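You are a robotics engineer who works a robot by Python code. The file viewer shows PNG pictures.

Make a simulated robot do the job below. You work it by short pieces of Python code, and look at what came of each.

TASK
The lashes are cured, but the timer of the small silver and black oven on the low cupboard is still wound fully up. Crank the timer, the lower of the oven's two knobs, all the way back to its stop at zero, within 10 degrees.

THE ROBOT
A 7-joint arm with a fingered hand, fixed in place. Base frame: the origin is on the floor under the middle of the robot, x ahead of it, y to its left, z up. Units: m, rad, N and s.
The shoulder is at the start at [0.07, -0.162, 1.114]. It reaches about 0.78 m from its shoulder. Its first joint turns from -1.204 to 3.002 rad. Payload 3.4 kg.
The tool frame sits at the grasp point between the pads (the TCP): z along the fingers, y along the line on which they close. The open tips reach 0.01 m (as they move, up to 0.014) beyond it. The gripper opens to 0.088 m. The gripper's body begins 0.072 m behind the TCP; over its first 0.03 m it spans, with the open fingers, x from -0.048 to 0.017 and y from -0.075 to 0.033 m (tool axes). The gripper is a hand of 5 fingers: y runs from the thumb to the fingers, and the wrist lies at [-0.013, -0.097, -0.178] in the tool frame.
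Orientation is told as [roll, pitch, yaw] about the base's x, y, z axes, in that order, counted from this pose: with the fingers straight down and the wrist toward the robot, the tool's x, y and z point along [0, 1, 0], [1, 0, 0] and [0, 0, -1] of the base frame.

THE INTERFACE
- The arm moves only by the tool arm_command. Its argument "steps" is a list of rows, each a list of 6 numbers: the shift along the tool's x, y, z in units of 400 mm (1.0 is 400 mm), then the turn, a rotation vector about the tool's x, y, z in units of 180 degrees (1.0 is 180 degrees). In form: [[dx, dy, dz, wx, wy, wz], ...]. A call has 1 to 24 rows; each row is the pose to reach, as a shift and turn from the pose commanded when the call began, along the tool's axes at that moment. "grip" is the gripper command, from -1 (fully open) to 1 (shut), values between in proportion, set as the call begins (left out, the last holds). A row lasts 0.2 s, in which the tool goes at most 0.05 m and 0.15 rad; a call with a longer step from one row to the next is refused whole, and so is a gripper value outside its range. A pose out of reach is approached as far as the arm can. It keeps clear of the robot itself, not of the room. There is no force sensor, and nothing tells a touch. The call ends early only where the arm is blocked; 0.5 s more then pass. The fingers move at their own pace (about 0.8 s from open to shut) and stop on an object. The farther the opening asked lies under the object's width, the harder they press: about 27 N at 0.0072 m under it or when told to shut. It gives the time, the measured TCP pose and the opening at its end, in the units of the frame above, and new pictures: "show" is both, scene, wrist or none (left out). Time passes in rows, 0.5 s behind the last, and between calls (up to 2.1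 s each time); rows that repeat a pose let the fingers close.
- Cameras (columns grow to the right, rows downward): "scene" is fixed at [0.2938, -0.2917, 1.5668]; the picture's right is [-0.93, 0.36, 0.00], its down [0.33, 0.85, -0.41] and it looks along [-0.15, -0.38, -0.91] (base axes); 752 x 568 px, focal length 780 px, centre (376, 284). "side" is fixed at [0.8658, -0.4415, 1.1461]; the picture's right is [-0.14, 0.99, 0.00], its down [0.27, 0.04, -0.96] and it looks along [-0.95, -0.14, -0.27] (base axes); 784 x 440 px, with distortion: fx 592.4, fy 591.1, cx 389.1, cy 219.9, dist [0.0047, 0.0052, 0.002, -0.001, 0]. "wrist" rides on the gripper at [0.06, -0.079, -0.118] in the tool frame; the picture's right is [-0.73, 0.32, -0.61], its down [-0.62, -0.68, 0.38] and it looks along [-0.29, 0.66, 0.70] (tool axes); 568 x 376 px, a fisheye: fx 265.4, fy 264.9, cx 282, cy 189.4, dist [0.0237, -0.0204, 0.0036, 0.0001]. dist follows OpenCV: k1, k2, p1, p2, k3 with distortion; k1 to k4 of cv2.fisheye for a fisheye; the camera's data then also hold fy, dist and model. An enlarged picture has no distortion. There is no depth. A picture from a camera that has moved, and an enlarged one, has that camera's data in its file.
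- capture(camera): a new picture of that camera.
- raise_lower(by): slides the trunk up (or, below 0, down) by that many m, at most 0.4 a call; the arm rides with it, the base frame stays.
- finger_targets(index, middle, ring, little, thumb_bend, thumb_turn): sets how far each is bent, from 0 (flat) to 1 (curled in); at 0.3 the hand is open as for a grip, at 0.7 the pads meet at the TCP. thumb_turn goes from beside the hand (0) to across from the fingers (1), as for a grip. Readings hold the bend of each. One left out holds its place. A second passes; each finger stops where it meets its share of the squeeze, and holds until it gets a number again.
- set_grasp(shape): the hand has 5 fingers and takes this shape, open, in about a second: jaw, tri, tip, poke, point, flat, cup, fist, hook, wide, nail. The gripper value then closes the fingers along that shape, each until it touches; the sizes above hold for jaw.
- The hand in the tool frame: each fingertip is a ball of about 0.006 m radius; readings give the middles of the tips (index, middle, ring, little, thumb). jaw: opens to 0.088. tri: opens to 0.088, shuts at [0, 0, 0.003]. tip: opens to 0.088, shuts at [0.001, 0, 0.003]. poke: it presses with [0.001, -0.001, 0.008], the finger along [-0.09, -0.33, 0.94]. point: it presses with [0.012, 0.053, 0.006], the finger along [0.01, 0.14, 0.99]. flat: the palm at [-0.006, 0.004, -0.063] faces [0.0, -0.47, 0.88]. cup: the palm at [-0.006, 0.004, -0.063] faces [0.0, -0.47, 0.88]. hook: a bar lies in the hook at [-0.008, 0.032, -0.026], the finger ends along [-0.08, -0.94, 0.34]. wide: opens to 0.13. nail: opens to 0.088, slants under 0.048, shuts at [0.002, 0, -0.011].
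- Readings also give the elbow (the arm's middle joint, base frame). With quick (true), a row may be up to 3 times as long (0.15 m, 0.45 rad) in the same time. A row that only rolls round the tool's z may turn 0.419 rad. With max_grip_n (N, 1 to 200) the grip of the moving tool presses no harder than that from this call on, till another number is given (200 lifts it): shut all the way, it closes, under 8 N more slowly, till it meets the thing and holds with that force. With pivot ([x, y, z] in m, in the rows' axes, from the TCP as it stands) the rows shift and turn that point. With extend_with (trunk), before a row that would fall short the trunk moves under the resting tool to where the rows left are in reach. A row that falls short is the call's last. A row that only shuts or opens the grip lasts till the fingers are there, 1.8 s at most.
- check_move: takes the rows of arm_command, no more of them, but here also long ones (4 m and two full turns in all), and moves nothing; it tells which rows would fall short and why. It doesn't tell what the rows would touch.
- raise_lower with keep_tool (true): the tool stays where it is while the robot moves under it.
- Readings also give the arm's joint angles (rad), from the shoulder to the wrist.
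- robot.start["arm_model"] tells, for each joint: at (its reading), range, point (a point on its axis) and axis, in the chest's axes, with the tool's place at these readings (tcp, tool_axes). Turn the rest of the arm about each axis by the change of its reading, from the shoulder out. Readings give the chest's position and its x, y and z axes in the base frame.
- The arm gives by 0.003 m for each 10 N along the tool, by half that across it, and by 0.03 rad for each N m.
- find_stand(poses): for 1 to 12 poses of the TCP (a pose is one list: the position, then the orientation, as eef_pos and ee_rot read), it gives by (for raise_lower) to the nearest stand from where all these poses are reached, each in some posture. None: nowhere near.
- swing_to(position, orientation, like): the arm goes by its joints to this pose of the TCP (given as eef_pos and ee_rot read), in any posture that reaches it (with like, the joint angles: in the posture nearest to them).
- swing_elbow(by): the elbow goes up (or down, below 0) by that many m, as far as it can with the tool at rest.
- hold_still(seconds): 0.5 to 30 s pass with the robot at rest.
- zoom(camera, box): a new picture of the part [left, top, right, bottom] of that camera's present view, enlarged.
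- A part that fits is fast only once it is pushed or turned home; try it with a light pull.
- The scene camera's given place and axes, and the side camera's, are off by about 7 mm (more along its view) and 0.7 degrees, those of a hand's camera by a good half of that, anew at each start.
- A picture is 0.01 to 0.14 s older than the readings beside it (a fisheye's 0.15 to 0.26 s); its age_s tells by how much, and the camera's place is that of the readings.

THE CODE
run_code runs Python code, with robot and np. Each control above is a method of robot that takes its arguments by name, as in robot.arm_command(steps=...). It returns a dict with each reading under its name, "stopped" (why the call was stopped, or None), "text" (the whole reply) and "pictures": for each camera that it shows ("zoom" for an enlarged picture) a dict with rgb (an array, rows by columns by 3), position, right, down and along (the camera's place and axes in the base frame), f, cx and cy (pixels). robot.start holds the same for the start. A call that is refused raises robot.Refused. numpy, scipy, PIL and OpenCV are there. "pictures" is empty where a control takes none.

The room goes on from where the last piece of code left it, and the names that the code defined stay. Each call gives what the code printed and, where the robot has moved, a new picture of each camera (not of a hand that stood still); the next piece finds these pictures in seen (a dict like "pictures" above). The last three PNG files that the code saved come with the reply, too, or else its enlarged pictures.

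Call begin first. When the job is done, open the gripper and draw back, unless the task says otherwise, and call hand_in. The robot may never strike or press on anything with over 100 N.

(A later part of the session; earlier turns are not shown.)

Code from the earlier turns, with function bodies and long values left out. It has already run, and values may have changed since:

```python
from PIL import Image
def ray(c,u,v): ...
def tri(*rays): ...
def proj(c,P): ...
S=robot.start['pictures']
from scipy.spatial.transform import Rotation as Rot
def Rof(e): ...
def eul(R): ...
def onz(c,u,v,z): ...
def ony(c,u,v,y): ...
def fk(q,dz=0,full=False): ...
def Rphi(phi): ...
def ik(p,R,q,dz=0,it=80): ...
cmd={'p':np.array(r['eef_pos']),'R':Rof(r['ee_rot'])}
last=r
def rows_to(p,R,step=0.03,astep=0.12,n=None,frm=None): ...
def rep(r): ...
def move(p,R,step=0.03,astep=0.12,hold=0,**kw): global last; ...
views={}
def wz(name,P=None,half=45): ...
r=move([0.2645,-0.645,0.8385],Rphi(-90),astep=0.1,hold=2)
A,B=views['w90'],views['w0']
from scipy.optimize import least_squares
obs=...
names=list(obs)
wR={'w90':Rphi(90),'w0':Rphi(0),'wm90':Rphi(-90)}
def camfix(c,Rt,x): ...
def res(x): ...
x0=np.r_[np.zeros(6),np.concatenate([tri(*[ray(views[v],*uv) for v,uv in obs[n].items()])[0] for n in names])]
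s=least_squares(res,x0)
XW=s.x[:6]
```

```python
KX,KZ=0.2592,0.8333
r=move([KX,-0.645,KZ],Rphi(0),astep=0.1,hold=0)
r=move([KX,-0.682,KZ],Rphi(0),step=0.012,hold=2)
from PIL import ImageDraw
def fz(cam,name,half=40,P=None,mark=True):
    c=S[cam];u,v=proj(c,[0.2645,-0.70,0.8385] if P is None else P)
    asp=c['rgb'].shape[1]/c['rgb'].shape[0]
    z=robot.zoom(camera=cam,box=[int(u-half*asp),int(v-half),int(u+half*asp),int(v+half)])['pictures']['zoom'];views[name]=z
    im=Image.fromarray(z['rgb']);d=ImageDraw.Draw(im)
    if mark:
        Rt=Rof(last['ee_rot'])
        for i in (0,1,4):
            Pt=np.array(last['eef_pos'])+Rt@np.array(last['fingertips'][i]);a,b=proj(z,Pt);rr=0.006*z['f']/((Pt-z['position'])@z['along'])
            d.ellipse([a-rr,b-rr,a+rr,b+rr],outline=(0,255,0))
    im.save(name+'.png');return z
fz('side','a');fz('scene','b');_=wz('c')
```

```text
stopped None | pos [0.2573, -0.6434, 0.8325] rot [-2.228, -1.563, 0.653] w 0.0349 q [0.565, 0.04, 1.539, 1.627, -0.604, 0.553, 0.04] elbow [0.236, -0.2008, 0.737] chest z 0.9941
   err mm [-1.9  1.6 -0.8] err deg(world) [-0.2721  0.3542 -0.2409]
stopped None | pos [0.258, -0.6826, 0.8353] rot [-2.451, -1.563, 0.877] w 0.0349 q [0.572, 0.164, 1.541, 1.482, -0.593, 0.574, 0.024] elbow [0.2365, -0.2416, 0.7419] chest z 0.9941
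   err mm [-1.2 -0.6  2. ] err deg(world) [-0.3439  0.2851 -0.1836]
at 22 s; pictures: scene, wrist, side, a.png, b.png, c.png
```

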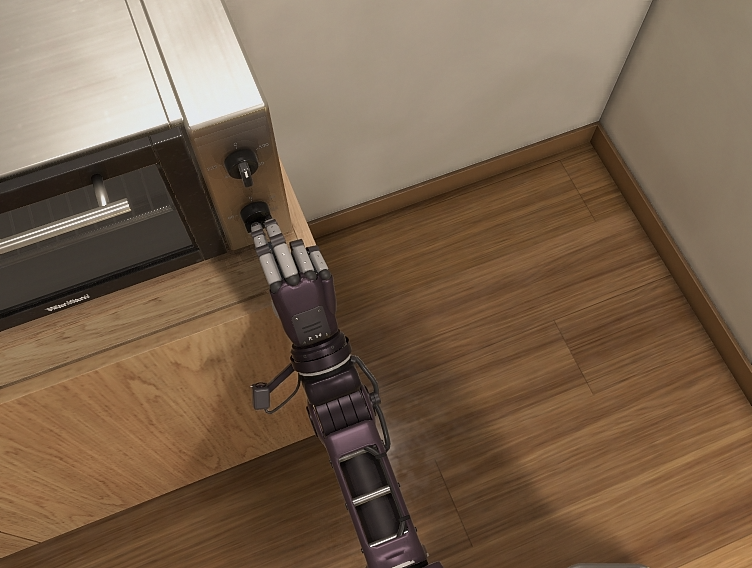

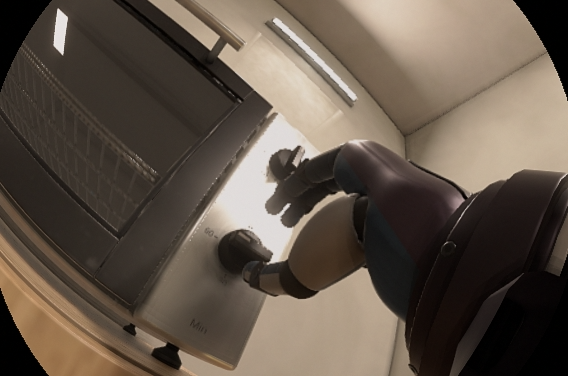

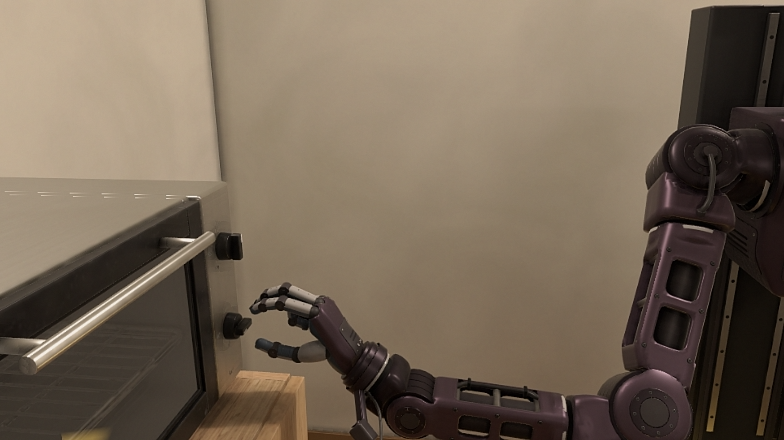

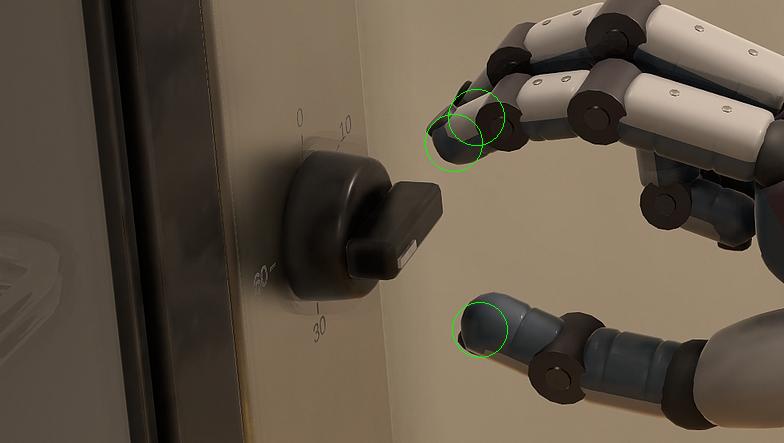

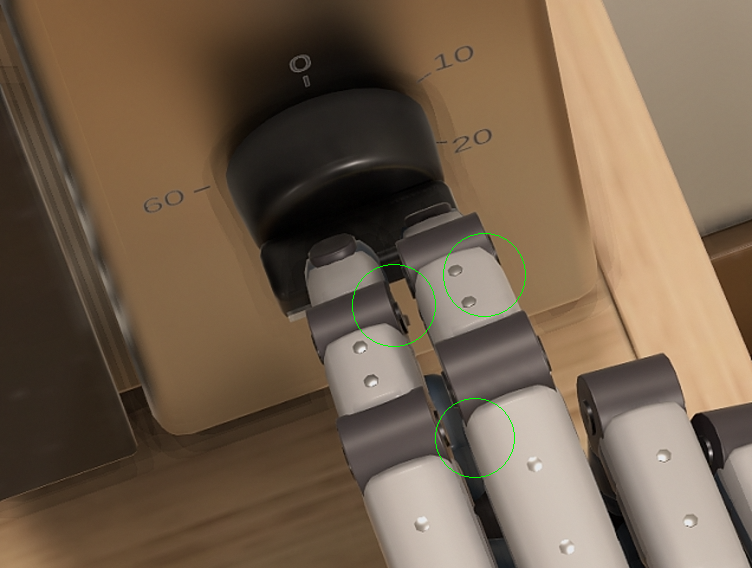

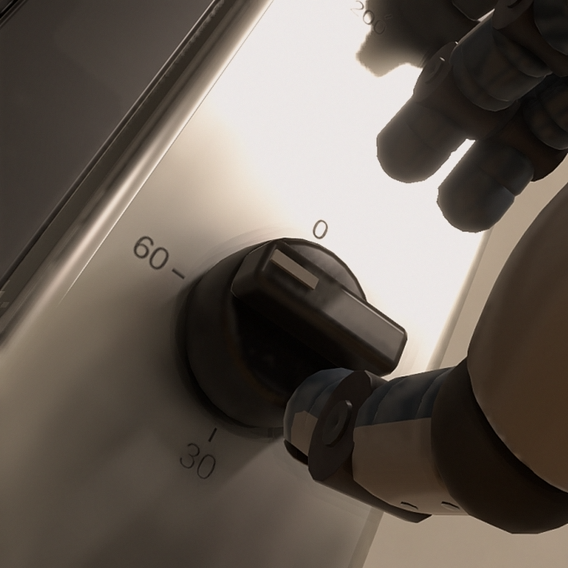

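```python
def onx(c,u,v,x):
    o,d=ray(c,u,v);return o+d*(x-o[0])/d[0]
a=views['a']
print('bar near end front',onx(a,396,262,0.2745),'back',onx(a,348,258,0.2745),'top',onx(a,372,241,0.2745),'bot',onx(a,372,278,0.2745))
print('far end front',onx(a,442,200,0.2435))
print('panel t0',onx(a,302,143,0.2592),'t30',onx(a,318,308,0.2592))
print('thumb',onx(a,486,322,0.258),'index',onx(a,457,138,0.2645))
Rt=Rof(last['ee_rot']);print([np.array(last['eef_pos'])+Rt@np.array(t) for t in last['fingertips']])
c=camfix(views['c'],Rphi(0),XW)
print('wm',tri(ray(c,295,270),ray(camfix(views['w90'],Rphi(90),XW),323,213),ray(camfix(views['wm90'],Rphi(-90),XW),339,277)))
print('t60',tri(ray(c,179,273),ray(camfix(views['wm90'],Rphi(-90),XW),261,338)))
```

```text
bar near end front [ 0.2745 -0.6959  0.835 ] back [ 0.2745 -0.7064  0.8351] top [ 0.2745 -0.7008  0.8394] bot [ 0.2745 -0.7014  0.8309]
far end front [ 0.2435 -0.6976  0.8344]
panel t0 [ 0.2592 -0.7216  0.8535] t30 [ 0.2592 -0.721   0.8146]
thumb [ 0.258  -0.6836  0.8134] index [ 0.2645 -0.6847  0.8594]
[array([ 0.2645, -0.6854,  0.8582]), array([ 0.2507, -0.6855,  0.8579]), array([ 0.237 , -0.6369,  0.8286]), array([ 0.2265, -0.6297,  0.8283]), array([ 0.2581, -0.685 ,  0.8114])]
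wm (array([ 0.2684, -0.702 ,  0.8332]), [np.float64(0.0011222871741946422), np.float64(0.0009991534127813697), np.float64(0.0008354862651806434)])
t60 (array([ 0.277 , -0.7286,  0.8336]), [np.float64(2.0383288148691913e-05), np.float64(2.038328814880679e-05)])
at 22 s; pictures: none, as the robot has not moved
```

```python
T=np.array([KX,-0.7000,KZ])
r=move(T+[0.0008,0.002,-0.001],Rphi(0),step=0.006,hold=2)
e=T-np.array(r['eef_pos']);print(e)
r=move(cmd['p']+e,Rphi(0),step=0.006,hold=2)
fz('side','a');
r=move(cmd['p'],Rphi(0),grip=1.0,hold=5,max_grip_n=22)
print(r['fingertips'],r['bend'])
fz('side','b',mark=False);_=wz('c')
```

```text
stopped None | pos [0.2569, -0.6967, 0.8334] rot [-2.494, -1.564, 0.921] w 0.0349 q [0.579, 0.216, 1.548, 1.407, -0.586, 0.599, 0.01] elbow [0.2331, -0.2551, 0.7462] chest z 0.9941
   err mm [-3.1  1.3  1.1] err deg(world) [-0.3103  0.2353 -0.1263]
[ 0.0023 -0.0033 -0.0001]
stopped None | pos [0.2594, -0.7003, 0.8331] rot [-2.426, -1.564, 0.851] w 0.0349 q [0.586, 0.227, 1.55, 1.384, -0.586, 0.609, 0.002] elbow [0.2303, -0.2588, 0.7475] chest z 0.9941
   err mm [-2.9  1.   0.9] err deg(world) [-0.2933  0.2561 -0.2409]
stopped None | pos [0.2613, -0.6987, 0.8324] rot [-2.488, -1.562, 0.915] w 0.0064 q [0.585, 0.225, 1.548, 1.384, -0.586, 0.611, 0.002] elbow [0.2326, -0.2618, 0.7495] chest z 0.9941
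   err mm [-1.   2.6  0.2] err deg(world) [-0.3998  0.3069 -0.1263]
[[0.0049, 0.0071, 0.0039], [-0.0069, 0.0087, 0.0026], [-0.0209, -0.004, -0.0532], [-0.0314, -0.0049, -0.0577], [-0.001, -0.0077, 0.0017]] [0.68, 0.69, 1.0, 1.0, 0.67, 1.0]
at 27 s; pictures: scene, wrist, side, a.png, b.png, c.png
```

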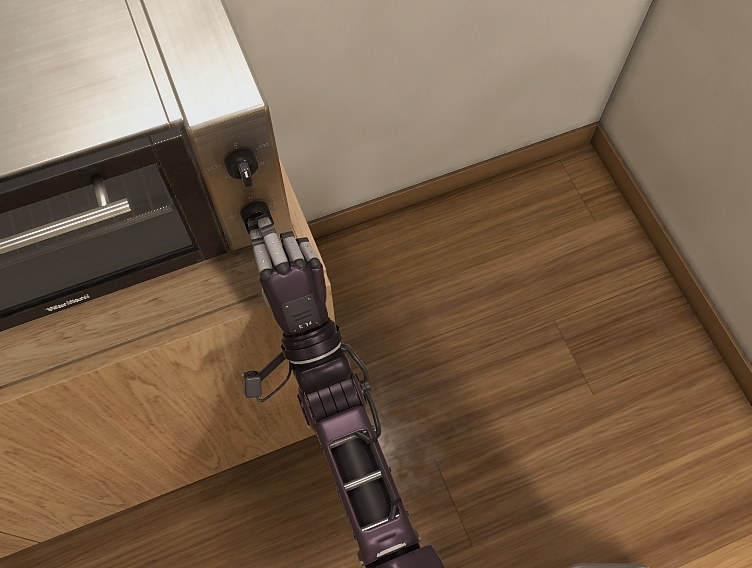

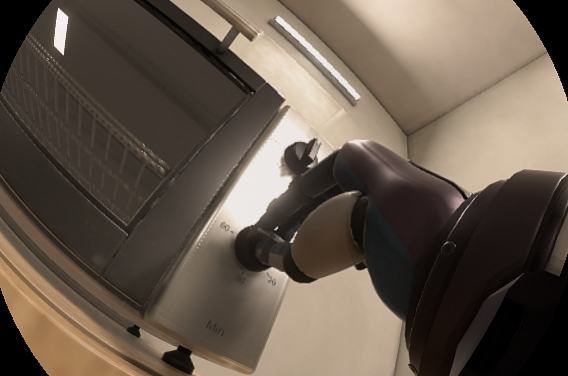

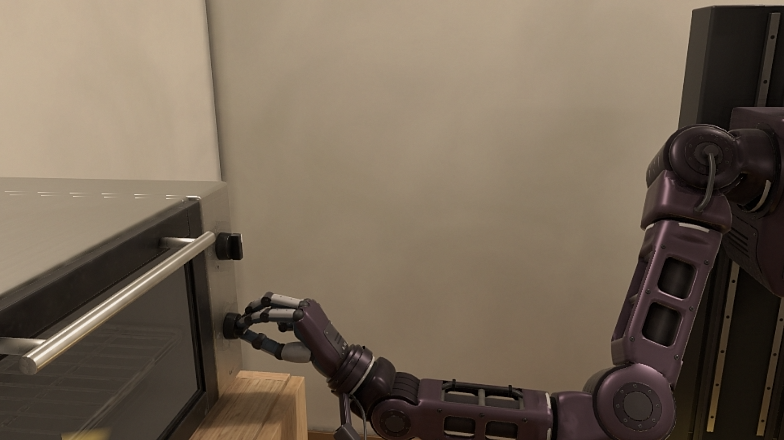

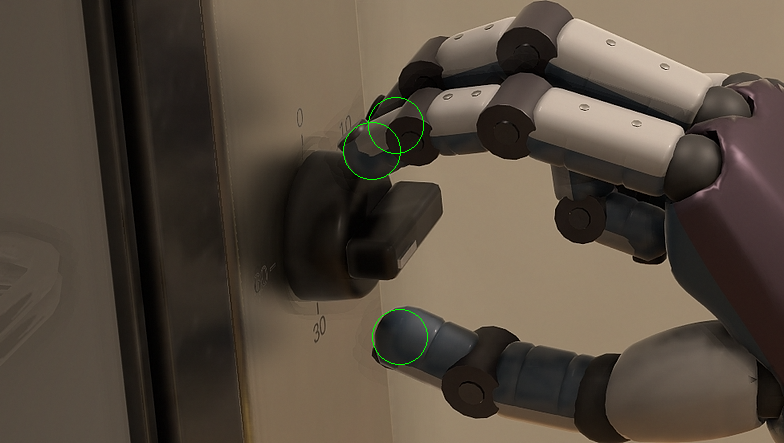

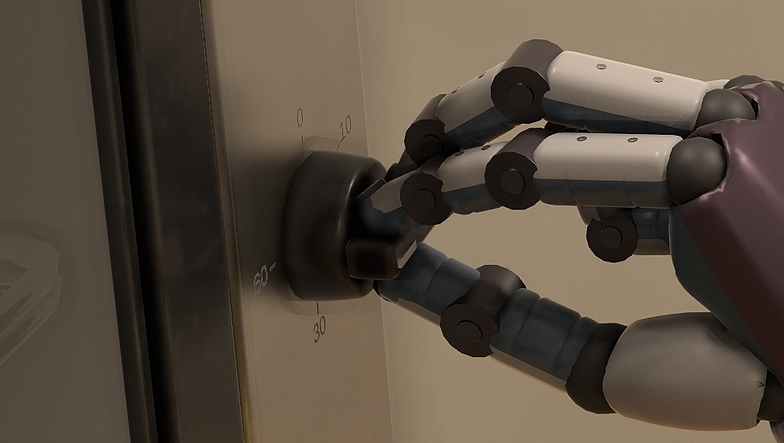

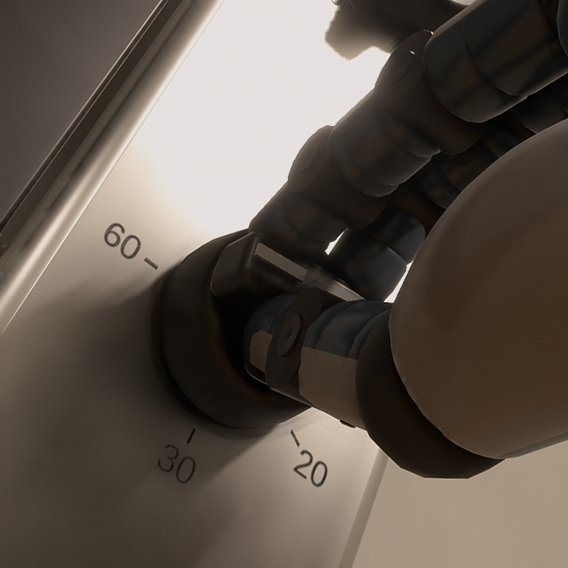

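```python
PC=np.array([0.2605,-0.7012,0.8327])
r=move(PC,Rphi(35),astep=0.06,hold=2)
print(r['fingertips'],r['bend'])
fz('side','a',mark=False);fz('scene','b',mark=False);_=wz('c')
```

```text
stopped None | pos [0.2611, -0.6984, 0.8304] rot [-1.563, -0.957, -0.002] w 0.0054 q [0.197, 0.264, 1.309, 1.578, -0.822, 0.272, 0.051] elbow [0.1329, -0.269, 0.7099] chest z 0.9941
   err mm [ 0.6  2.8 -2.3] err deg(world) [0.2569 0.1677 0.2509]
[[0.0069, 0.007, 0.0036], [-0.0076, 0.0085, 0.0006], [-0.022, -0.0034, -0.0547], [-0.0306, -0.0039, -0.0584], [0.0001, -0.0076, 0.0015]] [0.68, 0.69, 1.0, 1.0, 0.67, 1.0]
at 30 s; pictures: scene, wrist, side, a.png, b.png, c.png
```

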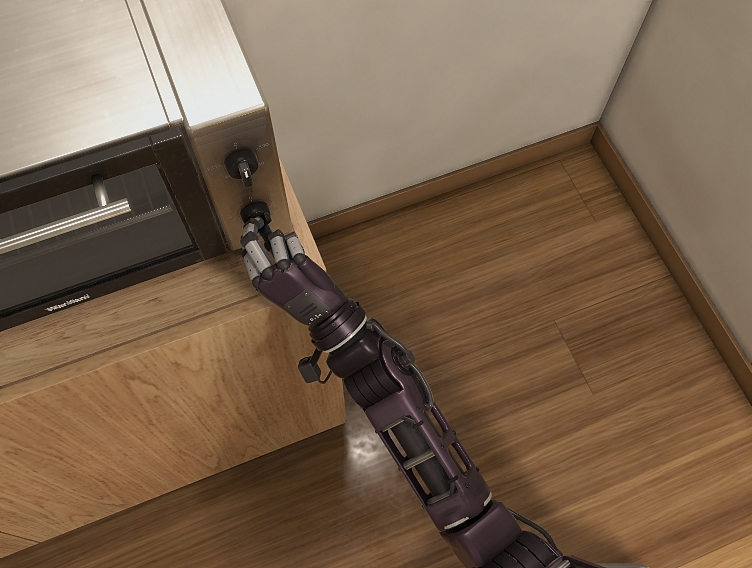

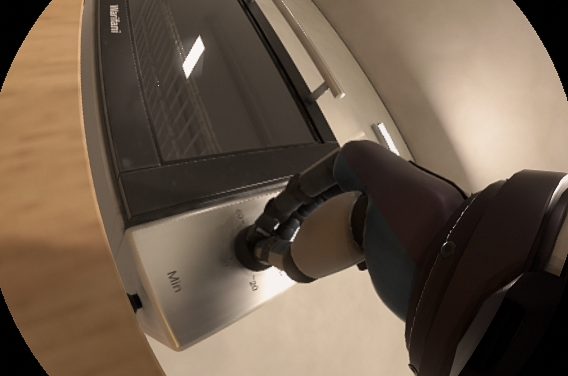

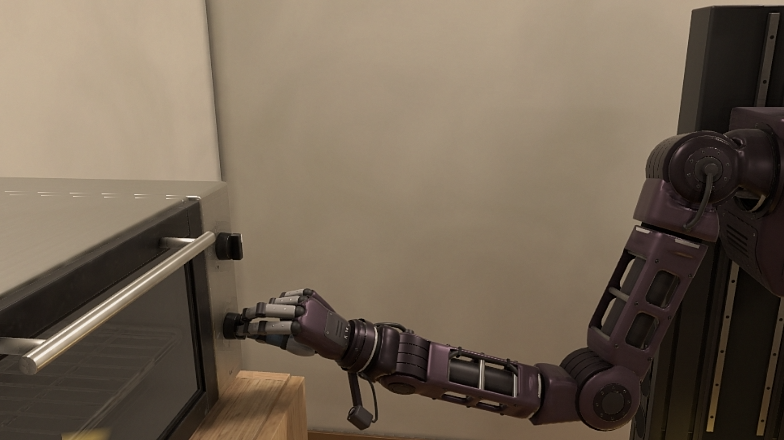

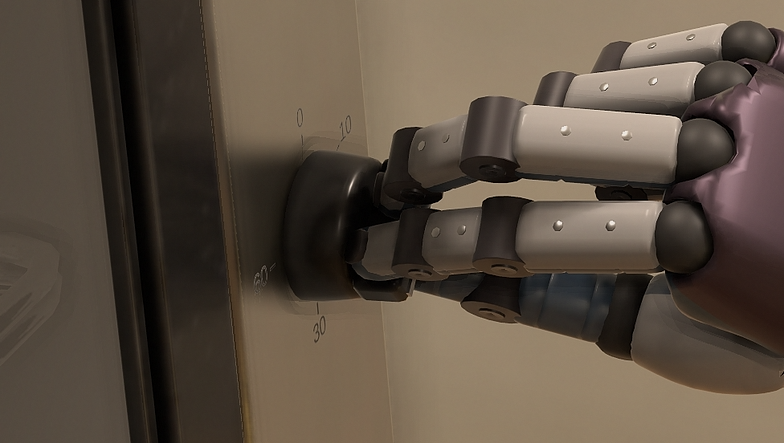

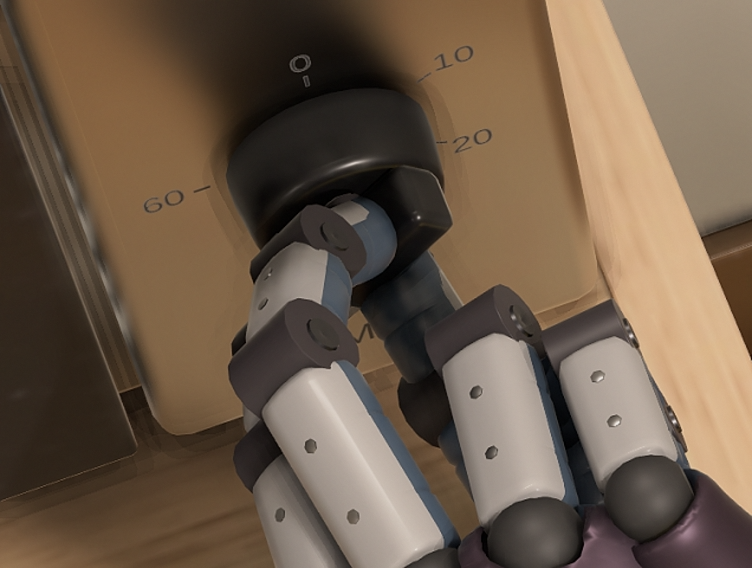

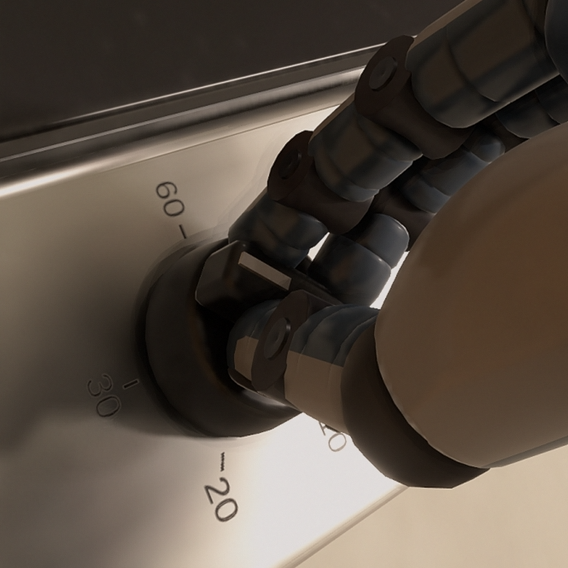

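```python
PC=np.array([0.2595,-0.7015,0.8342])
r=move(PC,Rphi(70),astep=0.06,hold=1)
print(r['fingertips'])
r=move(PC,Rphi(100),astep=0.06,hold=2)
print(r['fingertips'],r['bend'])
fz('side','a',mark=False);fz('scene','b',mark=False);_=wz('c')
```

```text
stopped None | pos [0.2589, -0.6985, 0.8333] rot [-1.564, -0.345, 0.003] w 0.0047 q [-0.527, 0.593, 0.946, 1.754, -0.742, -0.33, 0.168] elbow [-0.0396, -0.3547, 0.7757] chest z 0.9929
   err mm [-0.6  3.  -0.9] err deg(world) [0.3658 0.2335 0.3043]
[[0.0077, 0.0077, 0.0043], [-0.007, 0.0066, 0.0009], [-0.022, -0.0034, -0.0547], [-0.0306, -0.0039, -0.0584], [0.0035, -0.0082, 0.0017]]
stopped None | pos [0.2578, -0.6986, 0.8325] rot [-1.567, 0.18, 0.005] w 0.0054 q [-1.038, 0.878, 0.981, 1.847, -0.262, -0.621, -0.19] elbow [-0.078, -0.4163, 0.8919] chest z 0.9943
   err mm [-1.7  2.9 -1.7] err deg(world) [0.2133 0.3138 0.2481]
[[0.0077, 0.0077, 0.0043], [-0.0075, 0.01, 0.0007], [-0.022, -0.0034, -0.0547], [-0.0306, -0.0039, -0.0584], [-0.0009, -0.0068, 0.0011]] [0.67, 0.69, 1.0, 1.0, 0.67, 1.0]
at 35 s; pictures: scene, wrist, side, a.png, b.png, c.png
```

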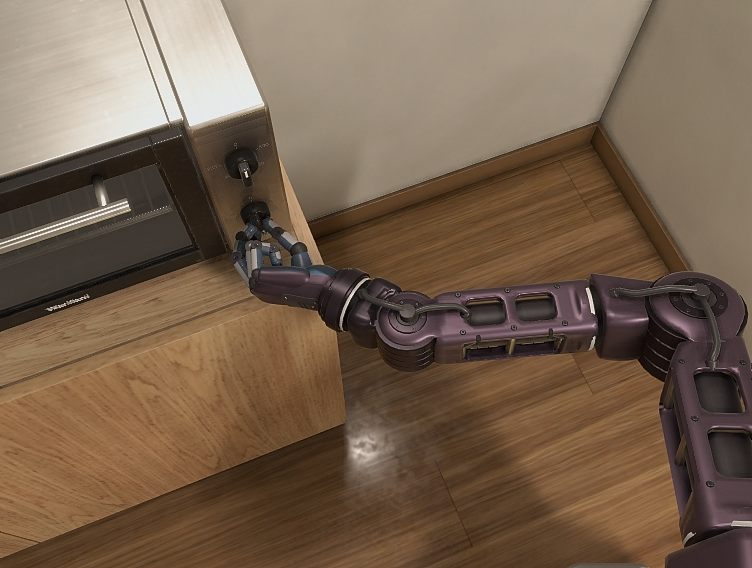

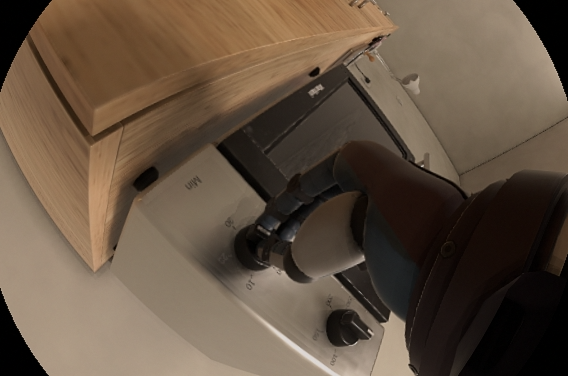

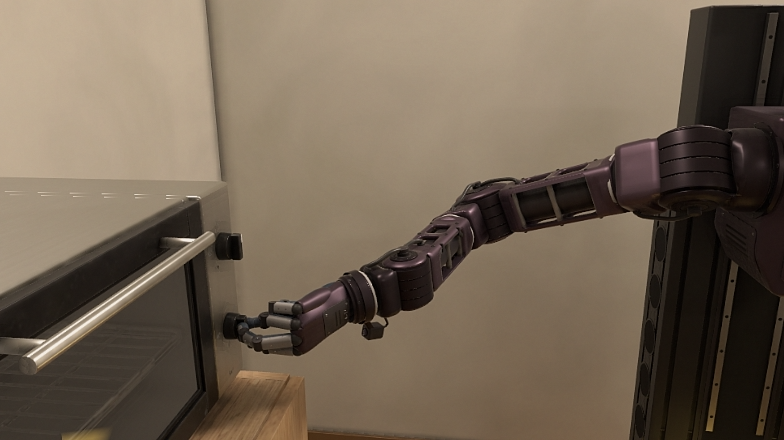

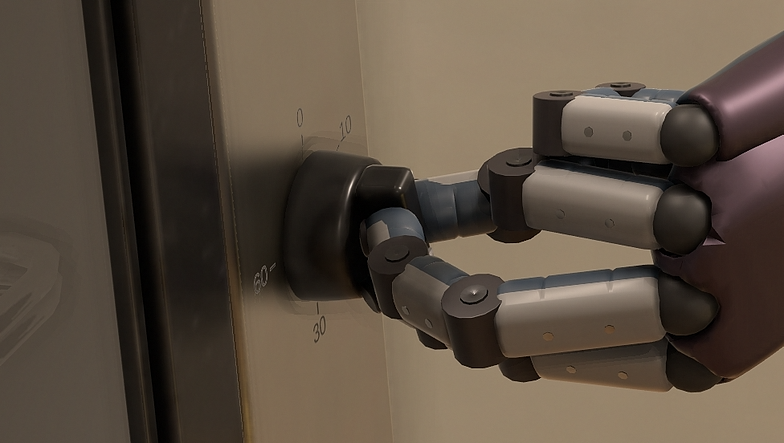

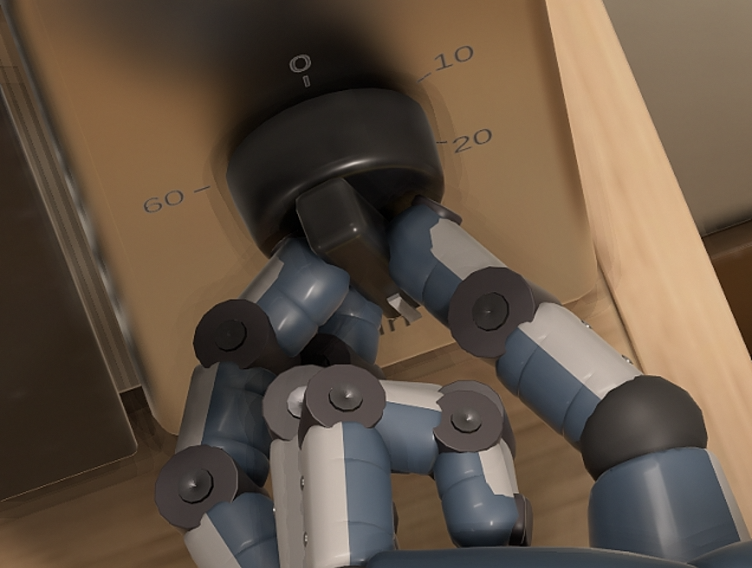

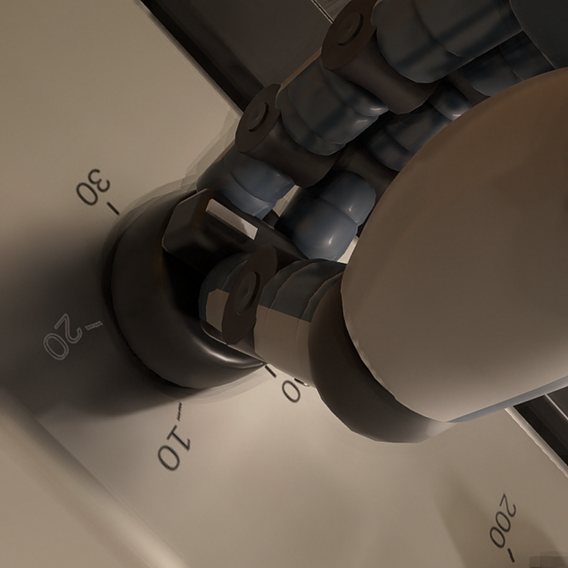

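```python
r=move(PC,Rphi(100),grip=0.2,hold=4)
print(r['fingertips'])
PB=PC+[0,0.035,0]
r=move(PB,Rphi(100),step=0.012,hold=1)
wz('a')
r=move(PB,Rphi(10),astep=0.1)
r=move(PB,Rphi(-78),astep=0.1,hold=2)
fz('scene','b',mark=False);_=wz('c')
```

```text
stopped None | pos [0.256, -0.7009, 0.8344] rot [-1.576, 0.178, -0.002] w 0.0358 q [-1.037, 0.883, 0.984, 1.838, -0.264, -0.623, -0.19] elbow [-0.075, -0.4147, 0.8912] chest z 0.9944
   err mm [-3.5  0.6  0.2] err deg(world) [-0.2933  0.1989 -0.0623]
[[0.0071, 0.0241, 0.0028], [-0.0075, 0.0233, 0.0025], [-0.021, -0.0062, -0.0471], [-0.0301, -0.0059, -0.053], [-0.0001, -0.0237, 0.0016]]
stopped None | pos [0.2579, -0.6672, 0.8355] rot [-1.576, 0.178, -0.002] w 0.0358 q [-0.969, 0.81, 0.963, 1.983, -0.227, -0.714, -0.318] elbow [-0.0846, -0.398, 0.8664] chest z 0.9937
   err mm [-1.6 -0.7  1.3] err deg(world) [-0.2933  0.1989 -0.0623]
stopped None | pos [0.2575, -0.6646, 0.8349] rot [-1.579, -1.395, 0.011] w 0.0358 q [0.394, 0.124, 1.4, 1.599, -0.442, 0.435, -0.143] elbow [0.1917, -0.2292, 0.7142] chest z 0.9943
   err mm [-2.   1.9  0.7] err deg(world) [-0.0823  0.0719  0.1674]
stopped None | pos [0.2577, -0.6649, 0.8349] rot [1.571, -0.217, 3.141] w 0.0358 q [1.042, 0.119, 1.653, 1.429, 0.19, 0.648, 0.143] elbow [0.3344, -0.2284, 0.8404] chest z 0.9944
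   err mm [-1.8  1.6  0.7] err deg(world) [-0.0113  0.4332 -0.0315]
at 47 s; pictures: scene, wrist, side, a.png, b.png, c.png
```

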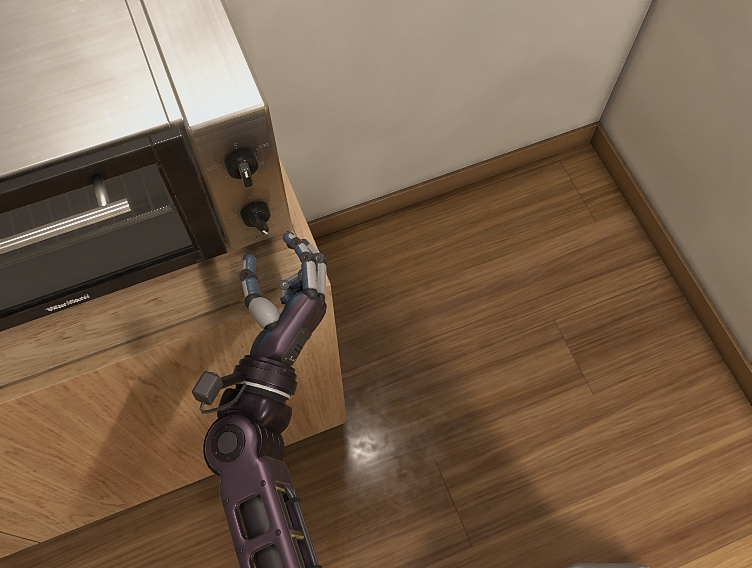

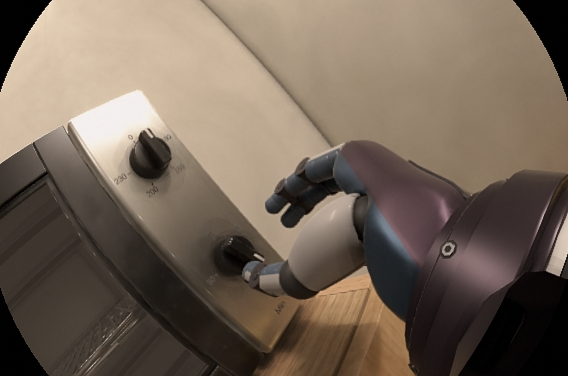

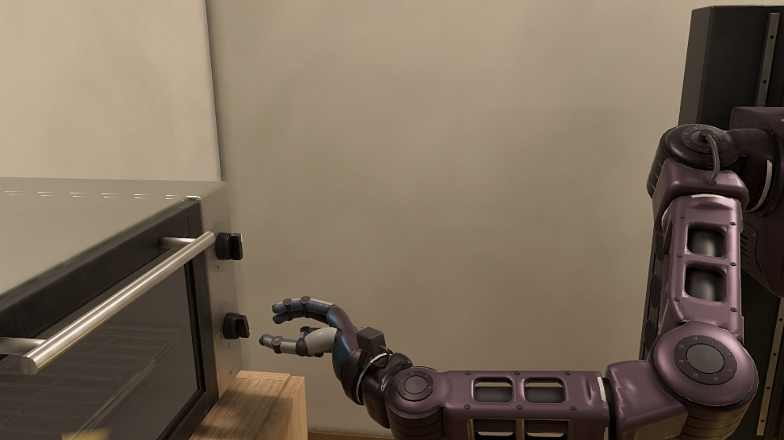

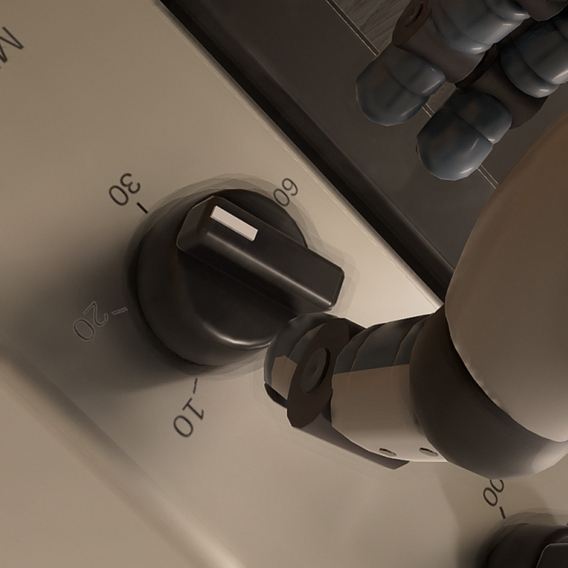

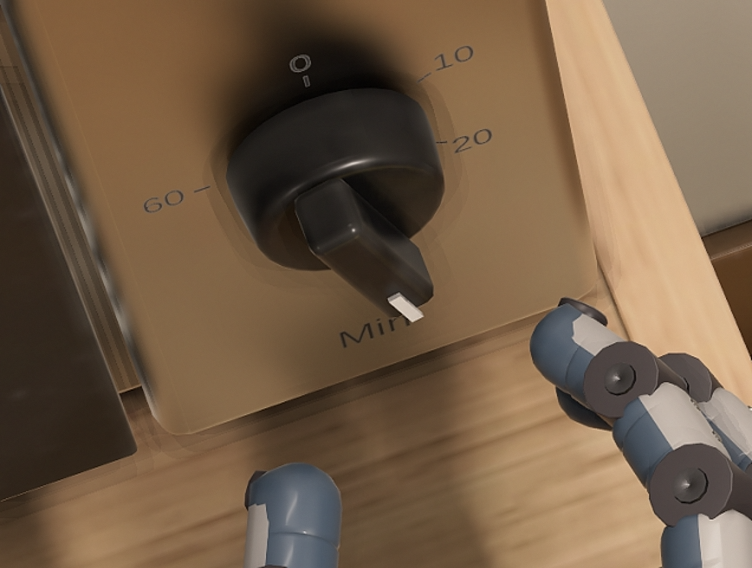

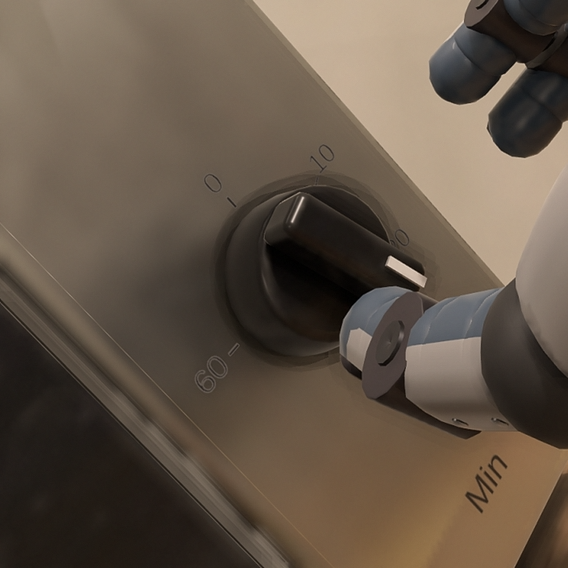

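```python
def ang(c,p1,p2,y=-0.699):
    d=ony(c,*p2,y)-ony(c,*p1,y); return np.degrees(np.arctan2(-d[2],d[0]))%360
print('theta',ang(views['a'],(254,235),(213,210)),ang(views['c'],(388,262),(423,282)))
print('centre',ony(views['a'],234,222,-0.699),ony(views['c'],406,272,-0.699))
T=np.array([0.259,-0.6995,0.833])
r=move(T+[0.0018,0.001,-0.0007],Rphi(-78),step=0.008,hold=2)
e=T-np.array(r['eef_pos']);print(e)
r=move(cmd['p']+e,Rphi(-78),step=0.006,hold=2)
r=move(cmd['p'],Rphi(-78),grip=1.0,hold=5,max_grip_n=22)
print(r['fingertips'],r['bend'])
fz('side','a',mark=False);fz('scene','b',mark=False);_=wz('c')
```

```text
theta 105.27062313922445 108.56731226984917
centre [ 0.2553 -0.699   0.8209] [ 0.2568 -0.699   0.8265]
stopped None | pos [0.2593, -0.7, 0.8328] rot [1.571, -0.217, 3.139] w 0.0358 q [1.03, 0.236, 1.646, 1.265, 0.192, 0.696, 0.145] elbow [0.3221, -0.2615, 0.8429] chest z 0.9943
   err mm [-1.5 -1.5  0.5] err deg(world) [-0.0108  0.4332 -0.1461]
[-0.0003  0.0005  0.0002]
stopped None | pos [0.2611, -0.6963, 0.8326] rot [1.571, -0.217, 3.141] w 0.0358 q [1.028, 0.229, 1.648, 1.276, 0.192, 0.693, 0.145] elbow [0.3212, -0.2583, 0.8411] chest z 0.9943
   err mm [0.6 1.7 0.1] err deg(world) [-0.0113  0.4332 -0.0315]
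stopped None | pos [0.259, -0.697, 0.8327] rot [1.571, -0.217, 3.139] w 0.0057 q [1.03, 0.23, 1.646, 1.272, 0.192, 0.696, 0.145] elbow [0.3227, -0.2605, 0.8408] chest z 0.9944
   err mm [-1.5  1.   0.2] err deg(world) [-0.0108  0.4332 -0.1461]
[[0.007, 0.0079, 0.003], [-0.0074, 0.0099, 0.0036], [-0.0207, -0.0043, -0.054], [-0.0313, -0.0036, -0.0586], [0.0001, -0.0065, 0.0023]] [0.68, 0.67, 1.0, 1.0, 0.69, 1.0]
at 53 s; pictures: scene, wrist, side, a.png, b.png, c.png
```

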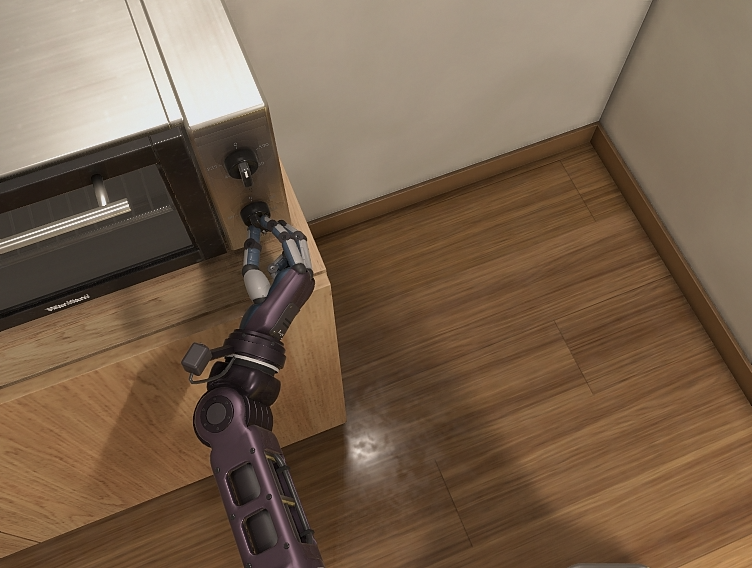

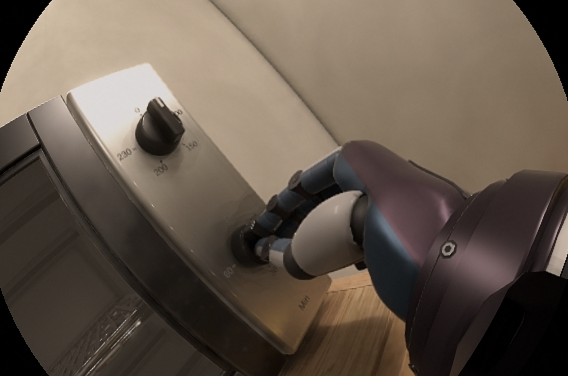

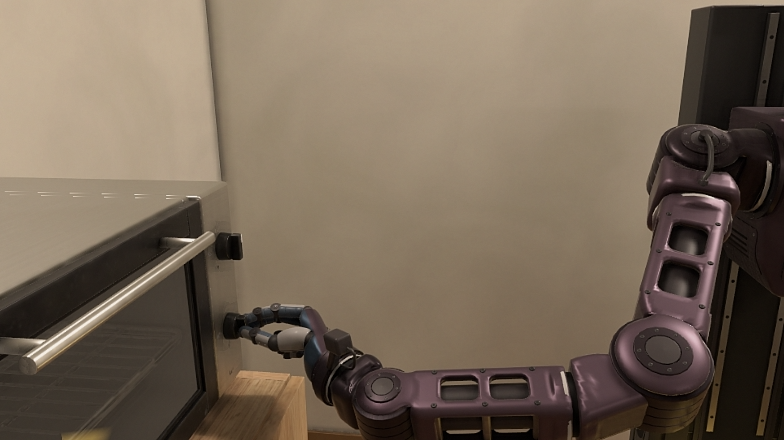

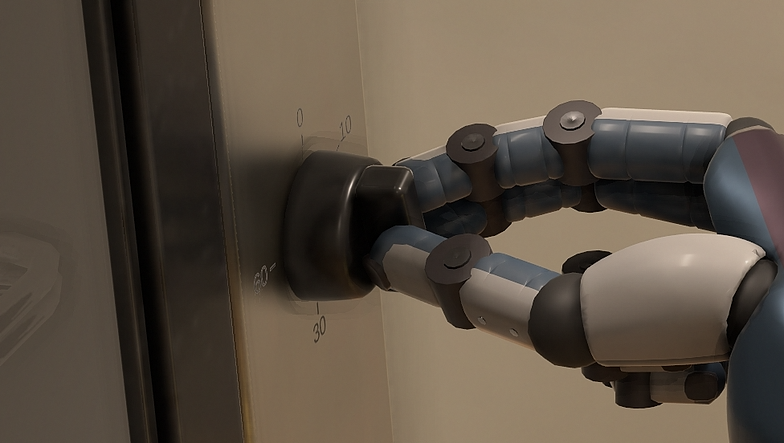

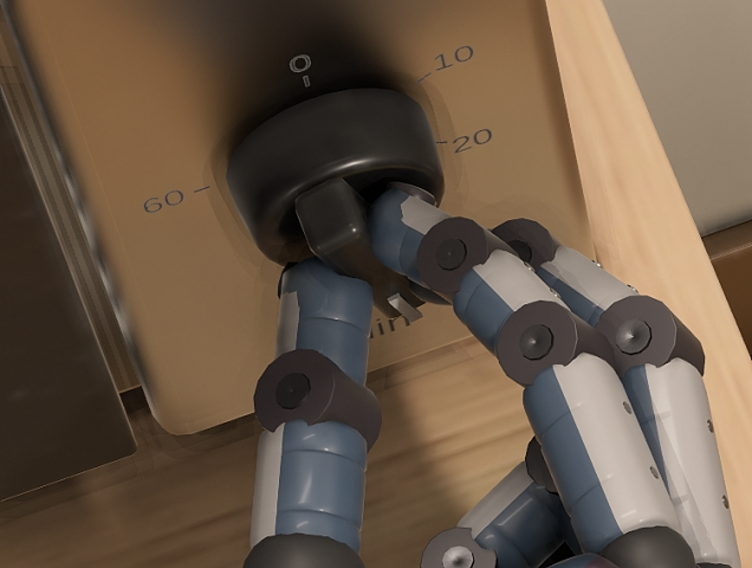

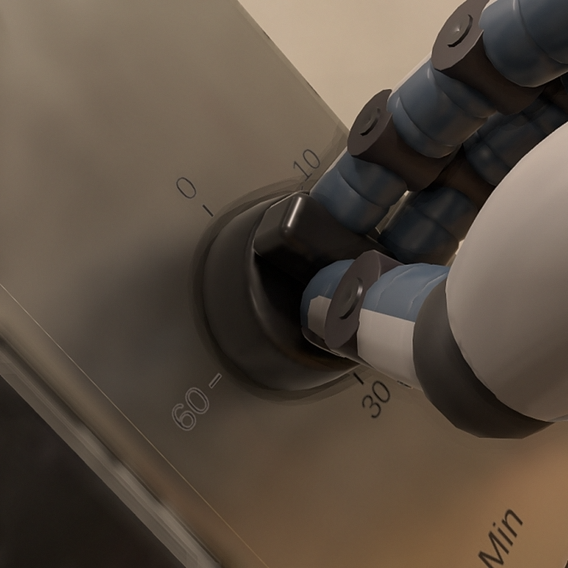

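```python
PC=np.array([0.2603,-0.7005,0.8333])
r=move(PC,Rphi(-30),astep=0.06,hold=0);print(r['fingertips'])
r=move(PC,Rphi(20),astep=0.06,hold=0);print(r['fingertips'])
PC=np.array([0.2600,-0.7010,0.8342])
r=move(PC,Rphi(72),astep=0.06,hold=2)
print(r['fingertips'],r['bend'])
fz('side','a',mark=False);fz('scene','b',mark=False);_=wz('c')
```

```text
stopped None | pos [0.2577, -0.6975, 0.8332] rot [1.57, -1.044, 3.14] w 0.0053 q [0.716, 0.23, 1.545, 1.283, -0.136, 0.702, -0.059] elbow [0.2642, -0.2608, 0.7734] chest z 0.9945
   err mm [-2.6  3.  -0.1] err deg(world) [ 0.0227 -0.1832 -0.1307]
[[0.0061, 0.0077, 0.0034], [-0.0065, 0.0092, 0.0021], [-0.0207, -0.0043, -0.054], [-0.031, -0.0046, -0.0598], [0.0001, -0.0065, 0.0023]]
stopped None | pos [0.2573, -0.6976, 0.8332] rot [-1.579, -1.216, 0.007] w 0.0052 q [0.305, 0.244, 1.351, 1.494, -0.45, 0.393, -0.199] elbow [0.1652, -0.2617, 0.7187] chest z 0.995
   err mm [-3.   2.9 -0.1] err deg(world) [-0.1632  0.3278 -0.0402]
[[0.0061, 0.0077, 0.0034], [-0.0092, 0.0082, 0.0022], [-0.0207, -0.0043, -0.054], [-0.031, -0.0046, -0.0598], [0.0001, -0.0065, 0.0023]]
stopped None | pos [0.2591, -0.6982, 0.8332] rot [-1.574, -0.309, 0.004] w 0.0061 q [-0.469, 0.56, 0.976, 1.756, -0.559, -0.288, -0.103] elbow [-0.0294, -0.3441, 0.7619] chest z 0.9938
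   err mm [-0.9  2.8 -1. ] err deg(world) [-0.1753  0.2953  0.1729]
[[0.0061, 0.0077, 0.0034], [-0.0093, 0.0087, 0.0022], [-0.0207, -0.0043, -0.054], [-0.031, -0.0046, -0.0598], [-0.0002, -0.0074, 0.0008]] [0.69, 0.68, 1.0, 1.0, 0.67, 1.0]
at 63 s; pictures: scene, wrist, side, a.png, b.png, c.png
```

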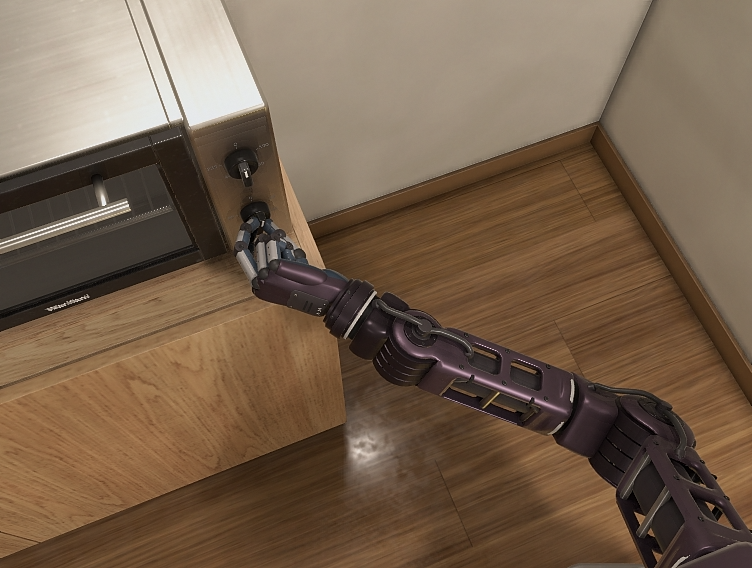

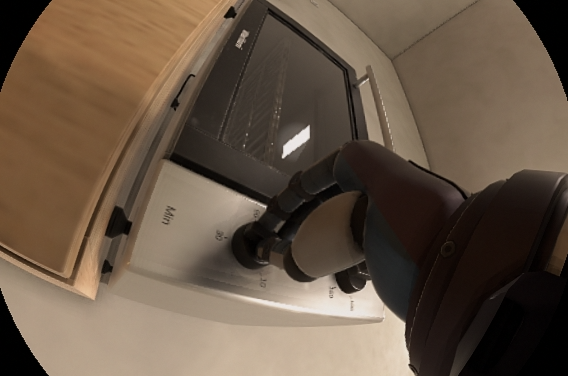

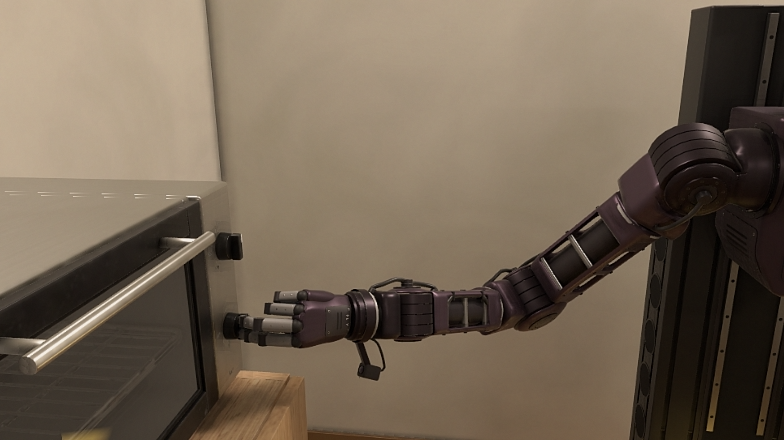

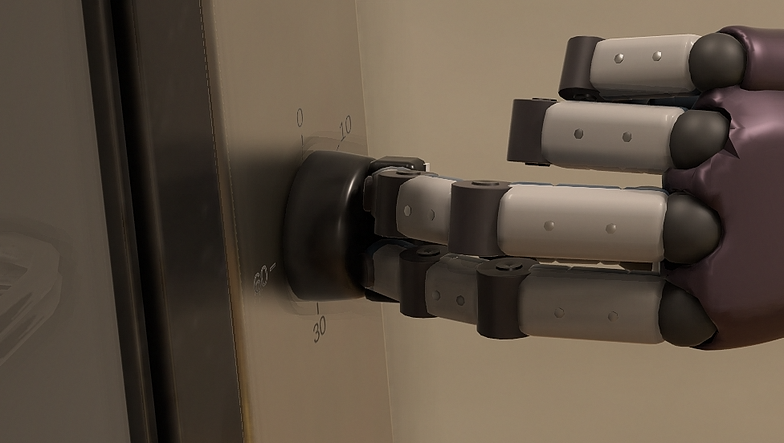

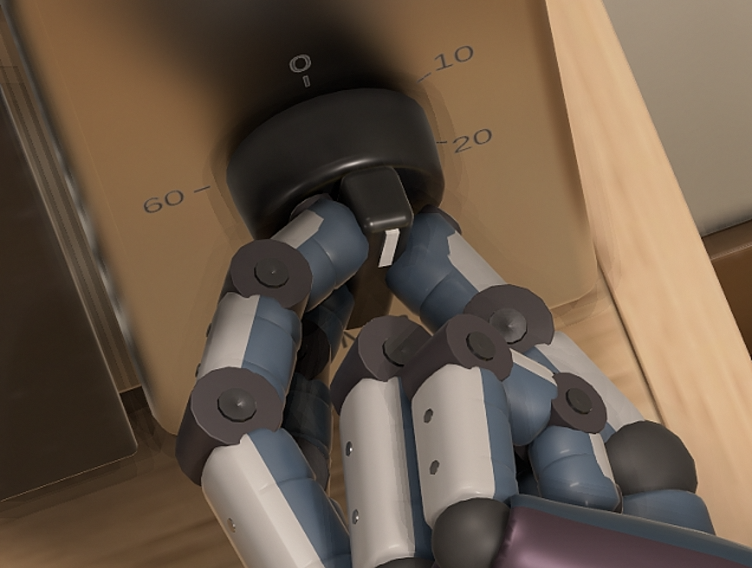

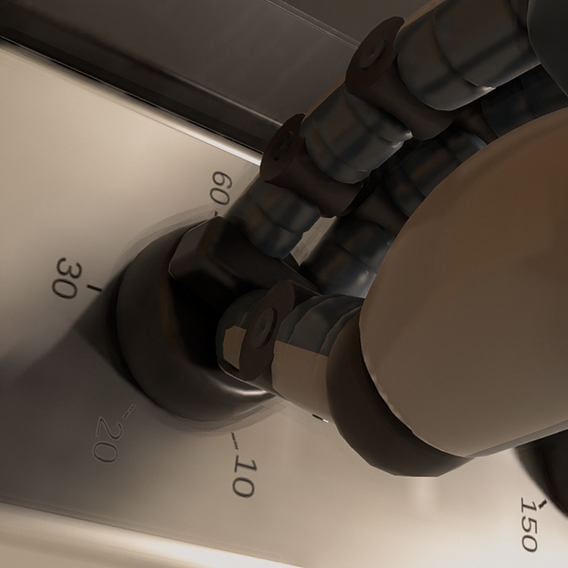

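```python
def wm_angle(z):
    im=z['rgb'].astype(float);g=im.min(axis=2)
    return g
print('theta now',ang(views['b'],(385,265),(392,235),-0.6965))
r=move(PC,Rphi(84),astep=0.04,hold=2);print(r['fingertips']);fz('scene','a',mark=False)
r=move(PC,Rphi(90),astep=0.03,hold=2);print(r['fingertips']);_=fz('scene','b',mark=False)
```

```text
theta now 254.46208139136854
stopped None | pos [0.2579, -0.6969, 0.8339] rot [-1.57, -0.107, 0.006] w 0.0054 q [-0.691, 0.693, 0.946, 1.801, -0.424, -0.445, -0.159] elbow [-0.0592, -0.3768, 0.8126] chest z 0.9939
   err mm [-2.1  4.1 -0.3] err deg(world) [ 0.0458 -0.1305  0.3486]
[[0.0084, 0.0062, 0.0032], [-0.0065, 0.0086, 0.0019], [-0.0207, -0.0043, -0.054], [-0.031, -0.0046, -0.0598], [-0.0002, -0.0074, 0.0008]]
stopped None | pos [0.2581, -0.6971, 0.8343] rot [-1.575, 0.003, 0.005] w 0.0055 q [-0.798, 0.759, 0.946, 1.817, -0.356, -0.51, -0.202] elbow [-0.067, -0.3911, 0.8371] chest z 0.9938
   err mm [-1.9  3.9  0.1] err deg(world) [-0.2413  0.1713  0.2868]
[[0.007, 0.008, 0.0033], [-0.0066, 0.0075, 0.002], [-0.0207, -0.0043, -0.054], [-0.031, -0.0046, -0.0598], [0.0001, -0.007, 0.0018]]
at 66 s; pictures: scene, wrist, side, a.png, b.png
```

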